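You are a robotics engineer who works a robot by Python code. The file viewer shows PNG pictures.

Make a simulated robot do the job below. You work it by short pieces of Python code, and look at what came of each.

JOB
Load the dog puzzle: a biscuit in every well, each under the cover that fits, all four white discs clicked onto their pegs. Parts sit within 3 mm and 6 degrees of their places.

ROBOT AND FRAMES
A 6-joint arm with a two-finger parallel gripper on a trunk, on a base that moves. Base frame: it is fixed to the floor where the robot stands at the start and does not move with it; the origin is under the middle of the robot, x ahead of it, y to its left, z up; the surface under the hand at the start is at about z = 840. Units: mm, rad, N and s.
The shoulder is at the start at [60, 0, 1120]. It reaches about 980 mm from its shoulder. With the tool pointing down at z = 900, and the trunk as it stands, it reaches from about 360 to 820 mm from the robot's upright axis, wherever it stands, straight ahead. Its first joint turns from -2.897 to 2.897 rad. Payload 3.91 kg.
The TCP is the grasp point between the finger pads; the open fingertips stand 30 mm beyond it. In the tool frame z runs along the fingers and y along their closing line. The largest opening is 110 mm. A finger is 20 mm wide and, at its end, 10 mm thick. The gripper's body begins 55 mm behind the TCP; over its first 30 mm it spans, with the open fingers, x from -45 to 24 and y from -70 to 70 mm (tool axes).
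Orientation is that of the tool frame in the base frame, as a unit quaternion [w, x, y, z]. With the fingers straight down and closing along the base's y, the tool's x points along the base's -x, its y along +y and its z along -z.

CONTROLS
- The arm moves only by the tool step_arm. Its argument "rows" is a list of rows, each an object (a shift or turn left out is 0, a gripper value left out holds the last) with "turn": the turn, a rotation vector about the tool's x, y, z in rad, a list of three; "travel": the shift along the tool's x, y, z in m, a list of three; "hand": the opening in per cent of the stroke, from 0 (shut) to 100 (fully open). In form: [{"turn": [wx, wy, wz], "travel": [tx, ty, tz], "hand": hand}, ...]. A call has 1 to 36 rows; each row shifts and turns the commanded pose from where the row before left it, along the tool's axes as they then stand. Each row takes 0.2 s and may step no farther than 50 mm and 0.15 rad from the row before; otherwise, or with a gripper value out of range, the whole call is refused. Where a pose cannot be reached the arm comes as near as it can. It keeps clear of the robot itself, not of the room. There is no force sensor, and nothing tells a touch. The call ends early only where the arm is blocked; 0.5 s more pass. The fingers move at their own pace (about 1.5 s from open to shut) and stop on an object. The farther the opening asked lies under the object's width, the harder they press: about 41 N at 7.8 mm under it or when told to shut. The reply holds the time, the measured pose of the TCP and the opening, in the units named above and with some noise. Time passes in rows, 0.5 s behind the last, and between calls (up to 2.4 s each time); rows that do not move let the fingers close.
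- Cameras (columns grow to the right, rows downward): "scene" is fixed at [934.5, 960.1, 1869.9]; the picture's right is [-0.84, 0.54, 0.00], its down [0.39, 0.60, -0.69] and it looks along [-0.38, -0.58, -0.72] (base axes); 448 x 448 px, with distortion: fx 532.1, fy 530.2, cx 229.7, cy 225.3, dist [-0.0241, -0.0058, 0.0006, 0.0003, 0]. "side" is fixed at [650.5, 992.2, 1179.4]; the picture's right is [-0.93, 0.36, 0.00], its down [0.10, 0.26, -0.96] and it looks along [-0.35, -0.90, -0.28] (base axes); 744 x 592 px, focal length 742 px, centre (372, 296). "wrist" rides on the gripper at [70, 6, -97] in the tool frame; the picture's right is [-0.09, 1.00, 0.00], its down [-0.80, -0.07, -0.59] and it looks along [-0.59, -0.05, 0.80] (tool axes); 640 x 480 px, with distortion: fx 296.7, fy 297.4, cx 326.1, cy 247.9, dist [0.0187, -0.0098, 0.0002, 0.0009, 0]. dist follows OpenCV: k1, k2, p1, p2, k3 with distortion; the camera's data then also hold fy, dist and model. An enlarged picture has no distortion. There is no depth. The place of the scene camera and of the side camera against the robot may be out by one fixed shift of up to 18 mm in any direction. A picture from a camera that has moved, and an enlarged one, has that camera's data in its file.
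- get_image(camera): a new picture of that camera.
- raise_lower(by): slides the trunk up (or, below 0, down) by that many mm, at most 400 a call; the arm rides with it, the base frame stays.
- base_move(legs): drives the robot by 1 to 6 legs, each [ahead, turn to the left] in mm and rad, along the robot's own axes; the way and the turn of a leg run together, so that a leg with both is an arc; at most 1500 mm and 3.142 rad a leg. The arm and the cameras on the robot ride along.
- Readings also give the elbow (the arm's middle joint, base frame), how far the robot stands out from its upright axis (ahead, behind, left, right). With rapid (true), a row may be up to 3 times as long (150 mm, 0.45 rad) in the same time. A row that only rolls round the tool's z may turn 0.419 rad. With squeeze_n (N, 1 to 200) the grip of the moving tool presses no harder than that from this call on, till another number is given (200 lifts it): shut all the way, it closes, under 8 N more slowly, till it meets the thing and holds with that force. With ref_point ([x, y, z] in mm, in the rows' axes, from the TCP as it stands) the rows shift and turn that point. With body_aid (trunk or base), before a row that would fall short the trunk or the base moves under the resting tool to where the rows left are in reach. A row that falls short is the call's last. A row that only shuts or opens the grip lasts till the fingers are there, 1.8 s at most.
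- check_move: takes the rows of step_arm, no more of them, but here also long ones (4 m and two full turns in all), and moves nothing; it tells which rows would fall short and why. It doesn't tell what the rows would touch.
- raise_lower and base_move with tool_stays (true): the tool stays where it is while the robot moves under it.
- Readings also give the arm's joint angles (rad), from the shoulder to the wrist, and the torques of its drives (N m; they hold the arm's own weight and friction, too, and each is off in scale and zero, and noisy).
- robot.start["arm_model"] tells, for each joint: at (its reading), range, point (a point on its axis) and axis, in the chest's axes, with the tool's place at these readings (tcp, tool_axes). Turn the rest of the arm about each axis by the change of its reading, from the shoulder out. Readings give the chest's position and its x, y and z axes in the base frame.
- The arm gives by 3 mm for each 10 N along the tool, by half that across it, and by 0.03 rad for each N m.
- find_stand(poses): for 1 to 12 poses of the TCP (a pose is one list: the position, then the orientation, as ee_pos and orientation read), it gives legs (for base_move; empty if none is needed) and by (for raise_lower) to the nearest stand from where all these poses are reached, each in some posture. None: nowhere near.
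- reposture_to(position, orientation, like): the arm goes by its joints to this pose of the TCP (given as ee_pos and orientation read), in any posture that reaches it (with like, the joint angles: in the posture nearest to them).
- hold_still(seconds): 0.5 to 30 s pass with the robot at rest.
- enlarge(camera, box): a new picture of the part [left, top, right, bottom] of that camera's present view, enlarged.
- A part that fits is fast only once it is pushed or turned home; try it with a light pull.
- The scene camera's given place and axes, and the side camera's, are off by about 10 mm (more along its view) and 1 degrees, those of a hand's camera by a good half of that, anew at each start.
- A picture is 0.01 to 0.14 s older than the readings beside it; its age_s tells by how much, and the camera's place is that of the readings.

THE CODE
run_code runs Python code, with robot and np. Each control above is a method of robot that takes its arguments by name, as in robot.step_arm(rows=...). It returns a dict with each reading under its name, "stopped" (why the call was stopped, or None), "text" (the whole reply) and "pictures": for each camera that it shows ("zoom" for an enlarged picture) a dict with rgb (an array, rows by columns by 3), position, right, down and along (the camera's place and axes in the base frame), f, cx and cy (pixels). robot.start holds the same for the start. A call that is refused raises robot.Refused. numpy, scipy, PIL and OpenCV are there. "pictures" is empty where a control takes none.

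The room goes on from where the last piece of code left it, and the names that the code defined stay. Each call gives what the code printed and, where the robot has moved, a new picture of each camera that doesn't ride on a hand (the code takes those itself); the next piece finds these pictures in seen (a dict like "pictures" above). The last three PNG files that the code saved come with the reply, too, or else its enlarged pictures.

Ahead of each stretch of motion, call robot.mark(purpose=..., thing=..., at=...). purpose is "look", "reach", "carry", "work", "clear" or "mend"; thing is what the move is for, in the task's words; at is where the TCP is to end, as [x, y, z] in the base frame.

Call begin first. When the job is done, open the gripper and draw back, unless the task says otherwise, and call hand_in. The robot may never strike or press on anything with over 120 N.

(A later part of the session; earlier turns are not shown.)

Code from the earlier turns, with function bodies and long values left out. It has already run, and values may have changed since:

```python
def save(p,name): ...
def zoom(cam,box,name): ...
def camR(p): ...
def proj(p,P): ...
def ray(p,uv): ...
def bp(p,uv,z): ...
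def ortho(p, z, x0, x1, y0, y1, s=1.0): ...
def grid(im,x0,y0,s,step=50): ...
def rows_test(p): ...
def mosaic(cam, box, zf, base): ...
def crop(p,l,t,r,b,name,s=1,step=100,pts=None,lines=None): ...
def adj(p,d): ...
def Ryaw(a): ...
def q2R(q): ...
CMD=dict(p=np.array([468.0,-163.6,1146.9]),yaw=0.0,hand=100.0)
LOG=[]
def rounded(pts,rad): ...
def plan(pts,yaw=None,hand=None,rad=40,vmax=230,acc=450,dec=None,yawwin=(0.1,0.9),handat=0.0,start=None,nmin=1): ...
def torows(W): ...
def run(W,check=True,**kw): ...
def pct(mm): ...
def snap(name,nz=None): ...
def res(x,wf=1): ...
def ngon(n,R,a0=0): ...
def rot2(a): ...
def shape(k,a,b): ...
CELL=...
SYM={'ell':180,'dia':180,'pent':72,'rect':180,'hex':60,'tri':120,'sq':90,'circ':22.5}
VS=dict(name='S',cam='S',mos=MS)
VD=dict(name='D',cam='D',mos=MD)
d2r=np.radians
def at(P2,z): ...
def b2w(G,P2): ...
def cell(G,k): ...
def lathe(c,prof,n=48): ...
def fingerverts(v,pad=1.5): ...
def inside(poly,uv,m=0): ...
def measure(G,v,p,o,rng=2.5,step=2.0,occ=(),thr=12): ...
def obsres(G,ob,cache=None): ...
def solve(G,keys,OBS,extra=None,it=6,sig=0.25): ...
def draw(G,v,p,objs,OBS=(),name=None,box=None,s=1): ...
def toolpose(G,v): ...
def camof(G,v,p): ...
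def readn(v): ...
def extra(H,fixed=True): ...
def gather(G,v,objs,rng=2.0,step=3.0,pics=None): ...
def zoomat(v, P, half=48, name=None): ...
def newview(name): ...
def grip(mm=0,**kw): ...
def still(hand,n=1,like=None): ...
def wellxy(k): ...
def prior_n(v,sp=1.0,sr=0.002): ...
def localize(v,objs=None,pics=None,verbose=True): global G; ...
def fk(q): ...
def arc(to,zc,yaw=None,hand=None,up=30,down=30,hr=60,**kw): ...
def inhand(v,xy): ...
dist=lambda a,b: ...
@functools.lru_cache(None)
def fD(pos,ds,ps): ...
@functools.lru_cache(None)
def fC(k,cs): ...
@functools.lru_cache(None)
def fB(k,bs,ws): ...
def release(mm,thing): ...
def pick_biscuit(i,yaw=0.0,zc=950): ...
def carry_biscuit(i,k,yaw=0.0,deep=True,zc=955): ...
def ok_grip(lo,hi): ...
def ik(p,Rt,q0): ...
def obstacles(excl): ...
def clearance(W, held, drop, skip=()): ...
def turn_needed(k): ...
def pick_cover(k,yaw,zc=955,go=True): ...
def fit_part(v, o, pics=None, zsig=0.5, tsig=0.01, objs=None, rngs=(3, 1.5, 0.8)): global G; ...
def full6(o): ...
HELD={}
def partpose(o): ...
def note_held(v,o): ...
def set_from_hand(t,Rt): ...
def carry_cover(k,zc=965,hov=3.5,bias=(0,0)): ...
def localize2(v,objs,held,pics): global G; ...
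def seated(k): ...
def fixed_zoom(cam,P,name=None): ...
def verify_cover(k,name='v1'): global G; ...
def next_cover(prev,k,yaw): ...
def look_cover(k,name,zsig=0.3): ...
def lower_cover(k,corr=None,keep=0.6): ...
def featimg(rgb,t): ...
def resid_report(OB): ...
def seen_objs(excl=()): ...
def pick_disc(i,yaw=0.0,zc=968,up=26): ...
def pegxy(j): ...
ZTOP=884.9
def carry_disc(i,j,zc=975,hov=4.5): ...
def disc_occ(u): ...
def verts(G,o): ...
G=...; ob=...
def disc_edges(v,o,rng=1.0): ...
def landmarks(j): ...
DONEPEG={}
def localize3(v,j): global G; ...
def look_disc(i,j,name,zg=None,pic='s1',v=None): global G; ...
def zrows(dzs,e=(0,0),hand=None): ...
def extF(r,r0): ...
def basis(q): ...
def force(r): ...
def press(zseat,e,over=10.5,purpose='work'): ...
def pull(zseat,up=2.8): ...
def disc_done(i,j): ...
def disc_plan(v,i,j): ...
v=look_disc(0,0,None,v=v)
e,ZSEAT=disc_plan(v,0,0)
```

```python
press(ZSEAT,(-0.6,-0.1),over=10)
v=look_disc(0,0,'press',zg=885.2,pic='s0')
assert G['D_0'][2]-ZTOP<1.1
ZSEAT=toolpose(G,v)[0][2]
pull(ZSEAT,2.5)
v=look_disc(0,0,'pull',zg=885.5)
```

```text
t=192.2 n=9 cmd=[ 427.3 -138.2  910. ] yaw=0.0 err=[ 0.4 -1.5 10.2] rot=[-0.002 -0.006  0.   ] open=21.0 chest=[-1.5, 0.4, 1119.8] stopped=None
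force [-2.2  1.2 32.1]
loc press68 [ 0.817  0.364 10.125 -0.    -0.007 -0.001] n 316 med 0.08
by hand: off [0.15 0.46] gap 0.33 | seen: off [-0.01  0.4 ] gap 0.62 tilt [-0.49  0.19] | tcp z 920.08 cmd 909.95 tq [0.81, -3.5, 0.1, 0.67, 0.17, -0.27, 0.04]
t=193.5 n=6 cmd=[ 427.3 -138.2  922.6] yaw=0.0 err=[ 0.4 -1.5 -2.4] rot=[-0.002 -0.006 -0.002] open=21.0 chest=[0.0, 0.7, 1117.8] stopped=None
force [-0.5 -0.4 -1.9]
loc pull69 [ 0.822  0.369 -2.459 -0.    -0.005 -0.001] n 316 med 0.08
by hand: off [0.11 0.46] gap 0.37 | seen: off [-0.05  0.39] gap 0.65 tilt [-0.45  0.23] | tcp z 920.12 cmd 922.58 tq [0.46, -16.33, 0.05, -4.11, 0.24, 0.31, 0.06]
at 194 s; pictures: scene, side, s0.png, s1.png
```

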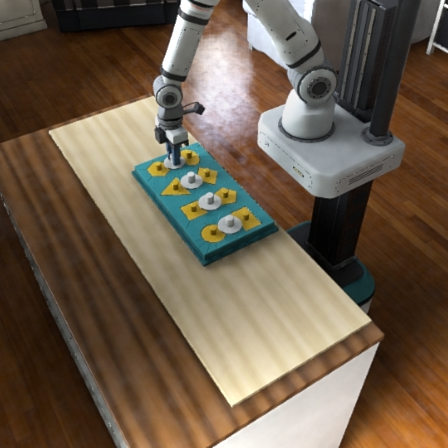

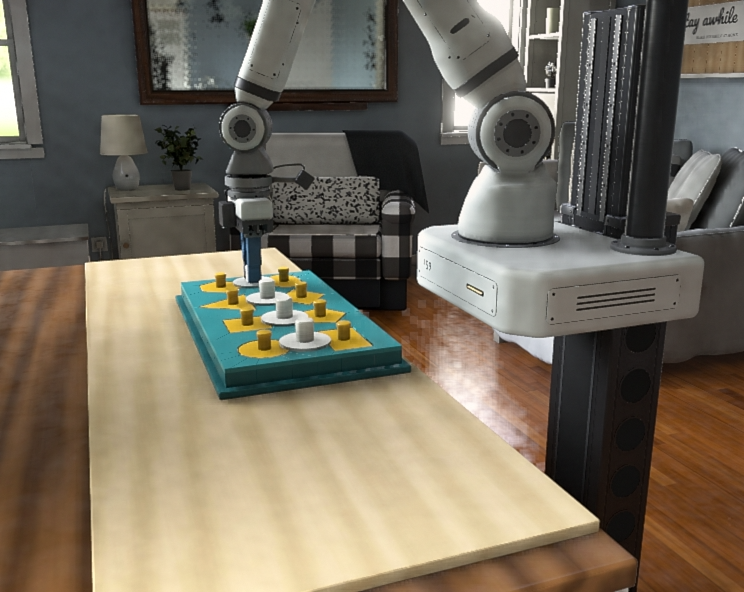

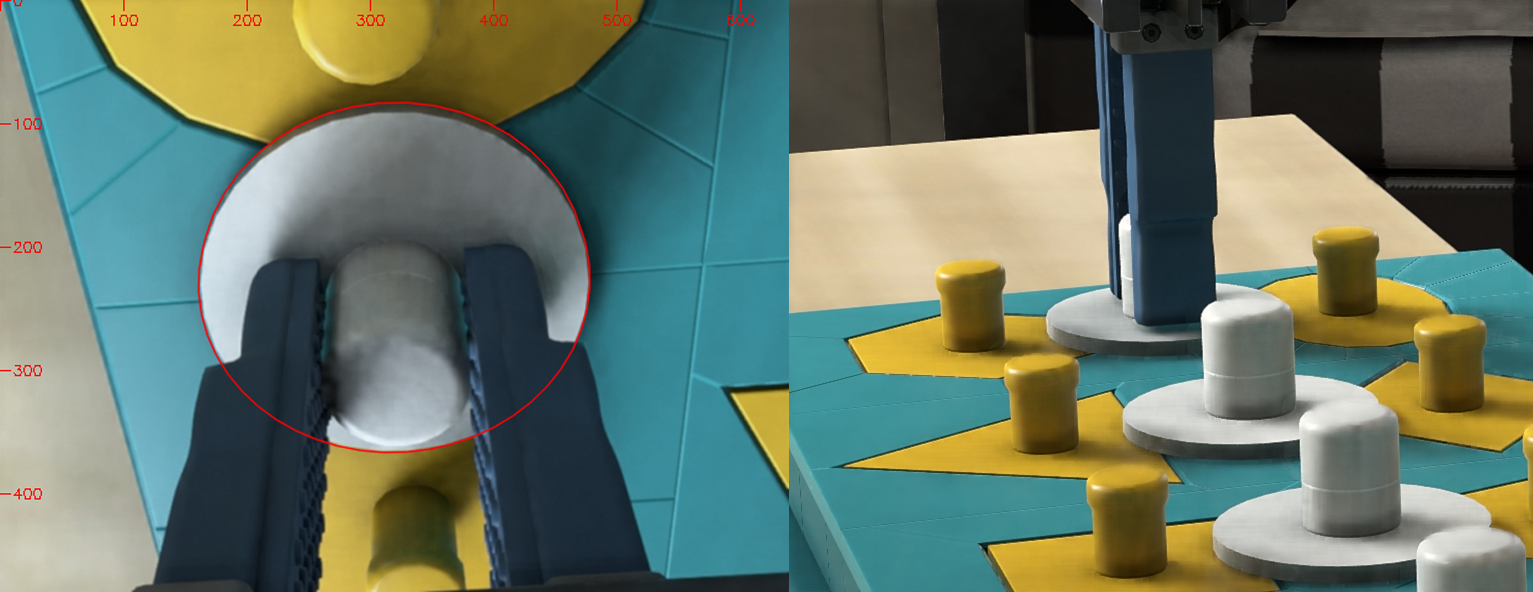

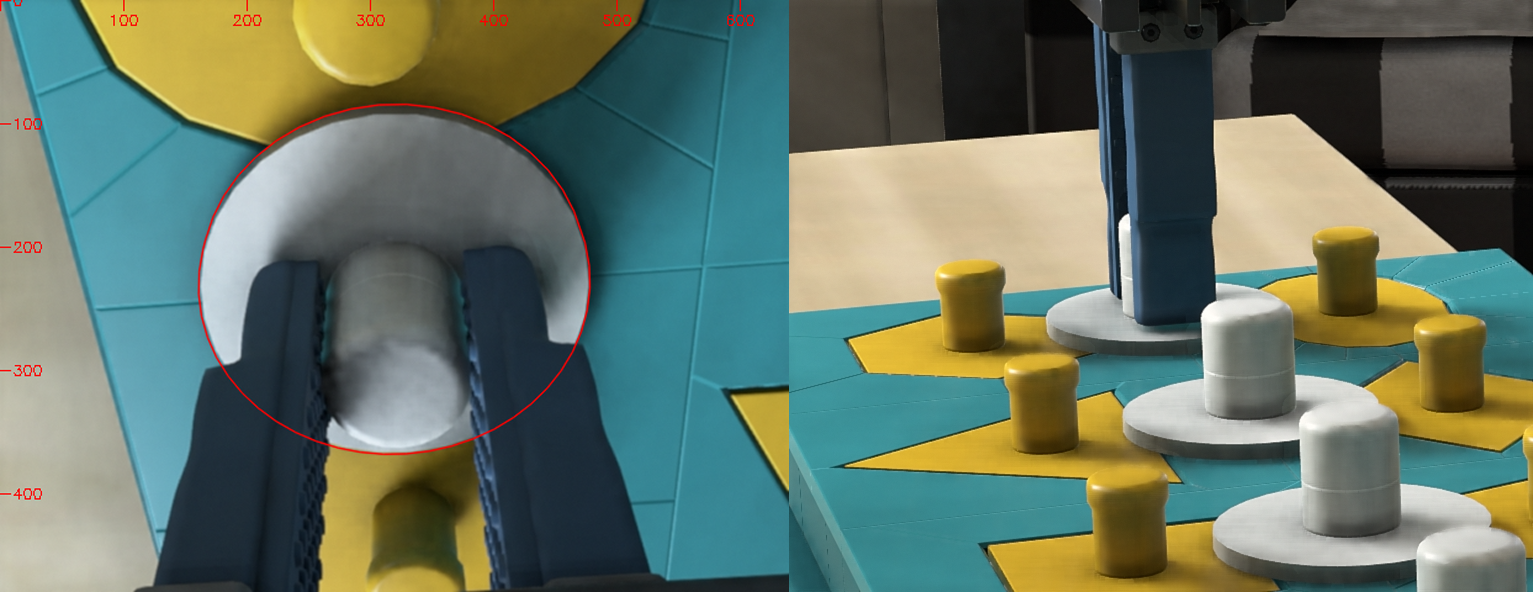

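```python
disc_done(0,0)
for c,r_ in LOG[-2:]: print((fk(r_['joint angles'])[0]+np.array(r_['chest position'])+[0.3,-0.3,0.65]-c['p']).round(1),force(r_).round(1))
robot.mark(purpose='clear',thing='white disc',at=[430,-160,1100])
a=CMD['p']
run(plan([[a[0],a[1],1010],[430,-160,1100]],hand=100.,rad=40,handat=0.3))
v=newview('end'); v['mos']=mosaic('wrist',[0,0,640,300],2,v['full'])
localize3(v,-1)
for k in CELL:
    o='C_'+k; ps=fixed_zoom('scene',np.r_[wellxy(k),888]); pd=fixed_zoom('side',np.r_[wellxy(k),888])
    occ=['K_'+x for x in CELL]+[f'{t}_{i}' for t in 'DH' for i in range(4)]
    OB=[ob for vv,p in ((VS,ps),(VD,pd)) if (ob:=measure(G,vv,p,'T_'+k,1.5,1.5,occ=occ))]
    H,a,b,sd=solve(G,[o],OB,lambda H:H[o][4:]/0.05,it=3); c=H[o]; s=d2r(SYM[k])
    print(k,'off',(c[:2]-wellxy(k)).round(1),'z',c[3].round(1),'turn',np.degrees((c[2]+s/2)%s-s/2).round(1),'tilt',np.degrees(c[4:]).round(1))
for j,i in sorted(DONEPEG.items()):
    o=f'D_{i}'; zoomat(v,np.r_[pegxy(j),888],48); v['zooms']=v['zooms'][-1:]; v['pd']=fixed_zoom('side',np.r_[pegxy(j),893]); v['ps']=fixed_zoom('scene',np.r_[pegxy(j),893])
    OB=disc_edges(v,o,1.2); H,a,b,sd=solve(G,[o],OB,lambda H:H[o][3:]/.02,it=3); c=H[o]
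    print(o,'off',(c[:2]-pegxy(j)).round(2),'gap',(c[2]-ZTOP).round(2),'tilt',np.degrees(c[3:]).round(1))
zoom('scene',[120,130,290,280],'z1'); zoom('side',[170,240,420,420],'z2'); save(v['mos'],'z3.png')
```

```text
t=194.3 n=1 cmd=[ 427.3 -138.2  922.6] yaw=0.0 err=[ 0.3 -0.4 -0.7] rot=[ 0.004  0.002 -0.002] open=35.9 chest=[-0.1, 0.7, 1118.0] stopped=None
[ 0.7 -0.2 -2.5] [-0.5 -0.4 -1.9]
[ 0.1  0.4 -1.6] [ 0.1 -0.8 -0.8]
t=196.1 n=7 cmd=[ 430. -160. 1100.] yaw=0.0 err=[ 0.  -1.5 -0.8] rot=[ 0.    -0.006  0.   ] open=109.5 chest=[-0.2, 0.8, 1117.9] stopped=None
loc end [ 0.748 -0.676 -0.054  0.001 -0.004 -0.   ] n 662 med 0.08
ell off [0.8 0.1] z 879.5 turn 0.2 tilt [-0.  -0.2]
dia off [-0.6 -0. ] z 879.5 turn 0.0 tilt [-0.1  0.1]
pent off [0.9 0.2] z 879.6 turn -0.1 tilt [-0.  -0.1]
rect off [1.  0.8] z 879.5 turn 0.1 tilt [-0.  -0.2]
hex off [0.6 0.1] z 879.4 turn 0.2 tilt [-0.2 -0. ]
tri off [ 0.4 -0.3] z 879.6 turn 0.1 tilt [ 0.2 -0.1]
sq off [0.1 0.4] z 879.4 turn -0.3 tilt [-0.  -0.1]
circ off [0.  0.4] z 879.5 turn -1.2 tilt [-0.4  0.1]
D_0 off [-0.    0.38] gap 0.69 tilt [-0.4  0.3]
D_1 off [-0.05  0.35] gap 0.56 tilt [-0.5  0.2]
D_2 off [-0.04  0.23] gap 0.53 tilt [-0.3  0.2]
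D_3 off [-0.04 -0.08] gap 0.34 tilt [-0.5  0.1]
z1 (448, 448, 3) {'position': array([ 934.5,  960.1, 1869.9]), 'right': array([-0.841,  0.541,  0.   ]), 'down': array([ 0.389,  0.605, -0.695]), 'along': array([-0.376, -0.585, -0.719]), 'f': 1399.6, 'cx': 289.1, 'cy': 277.7, 'age_s': 0.096}
z2 (592, 744, 3) {'position': array([ 650.5,  992.2, 1179.4]), 'right': array([-0.933,  0.361,  0.   ]), 'down': array([ 0.1  ,  0.257, -0.961]), 'along': array([-0.347, -0.896, -0.276]), 'f': 2208.1, 'cx': 601.2, 'cy': 194.8, 'age_s': 0.049}
at 196 s; pictures: scene, side, z1.png, z2.png, z3.png
```

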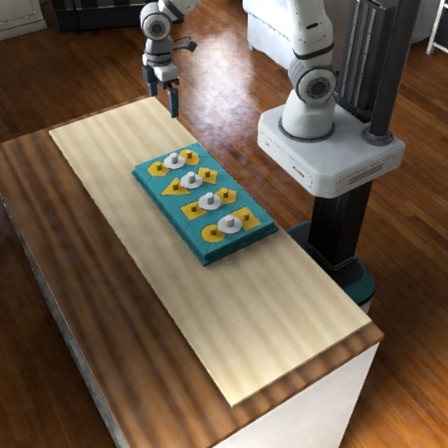

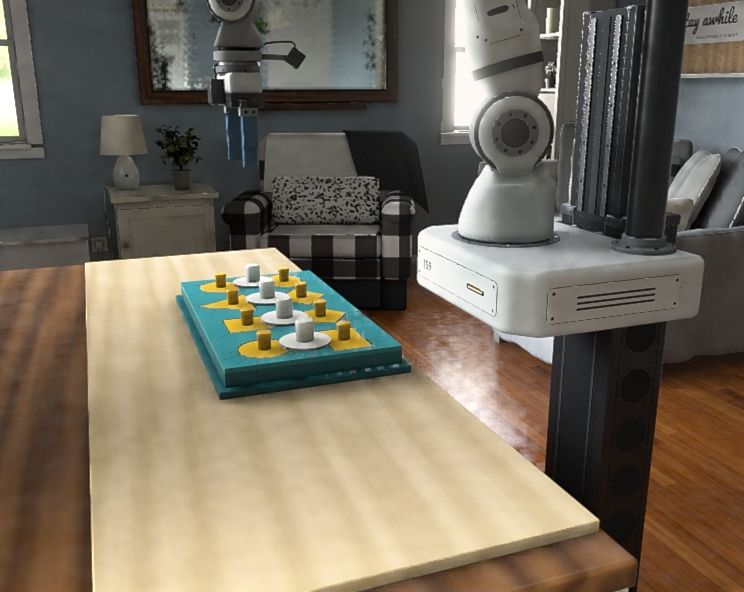

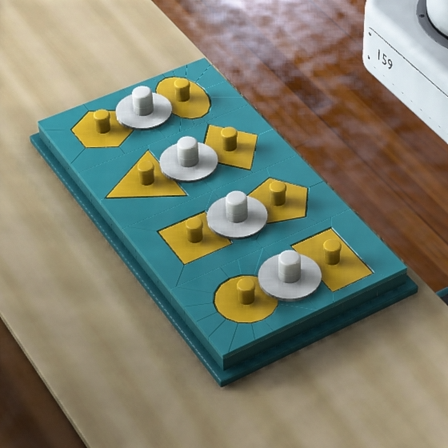

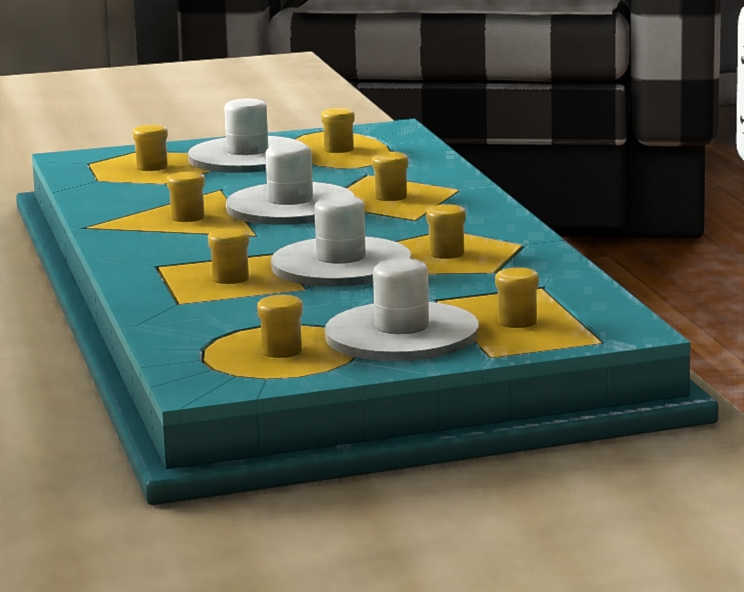

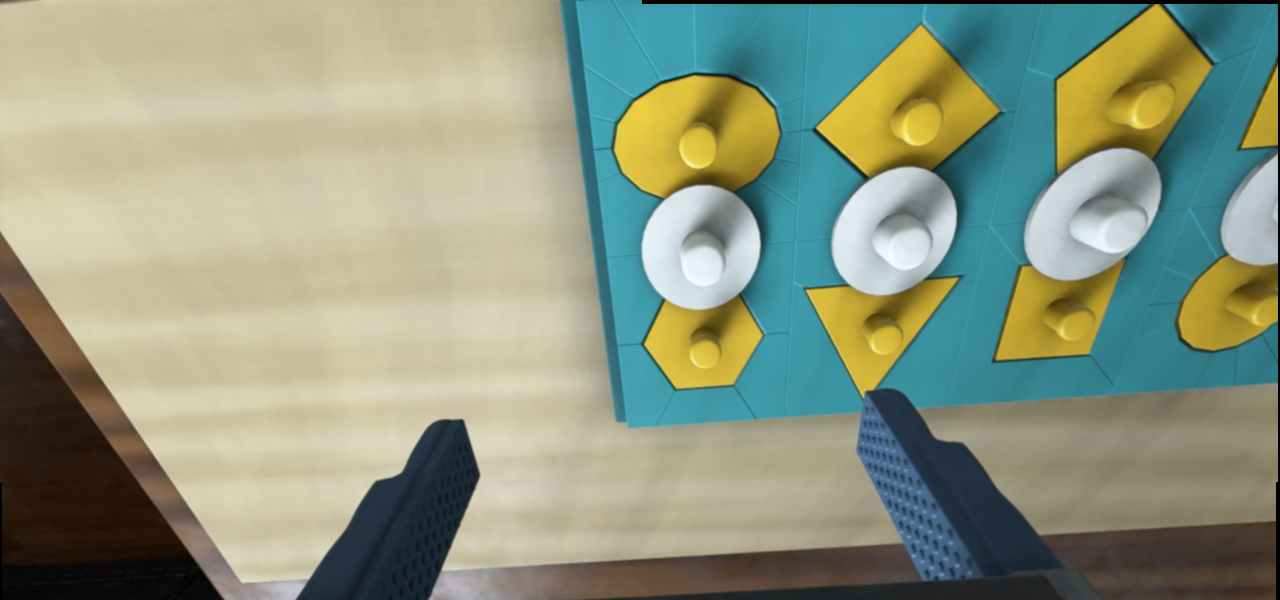

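Request:
hand_in()

```text
Handed in.
```

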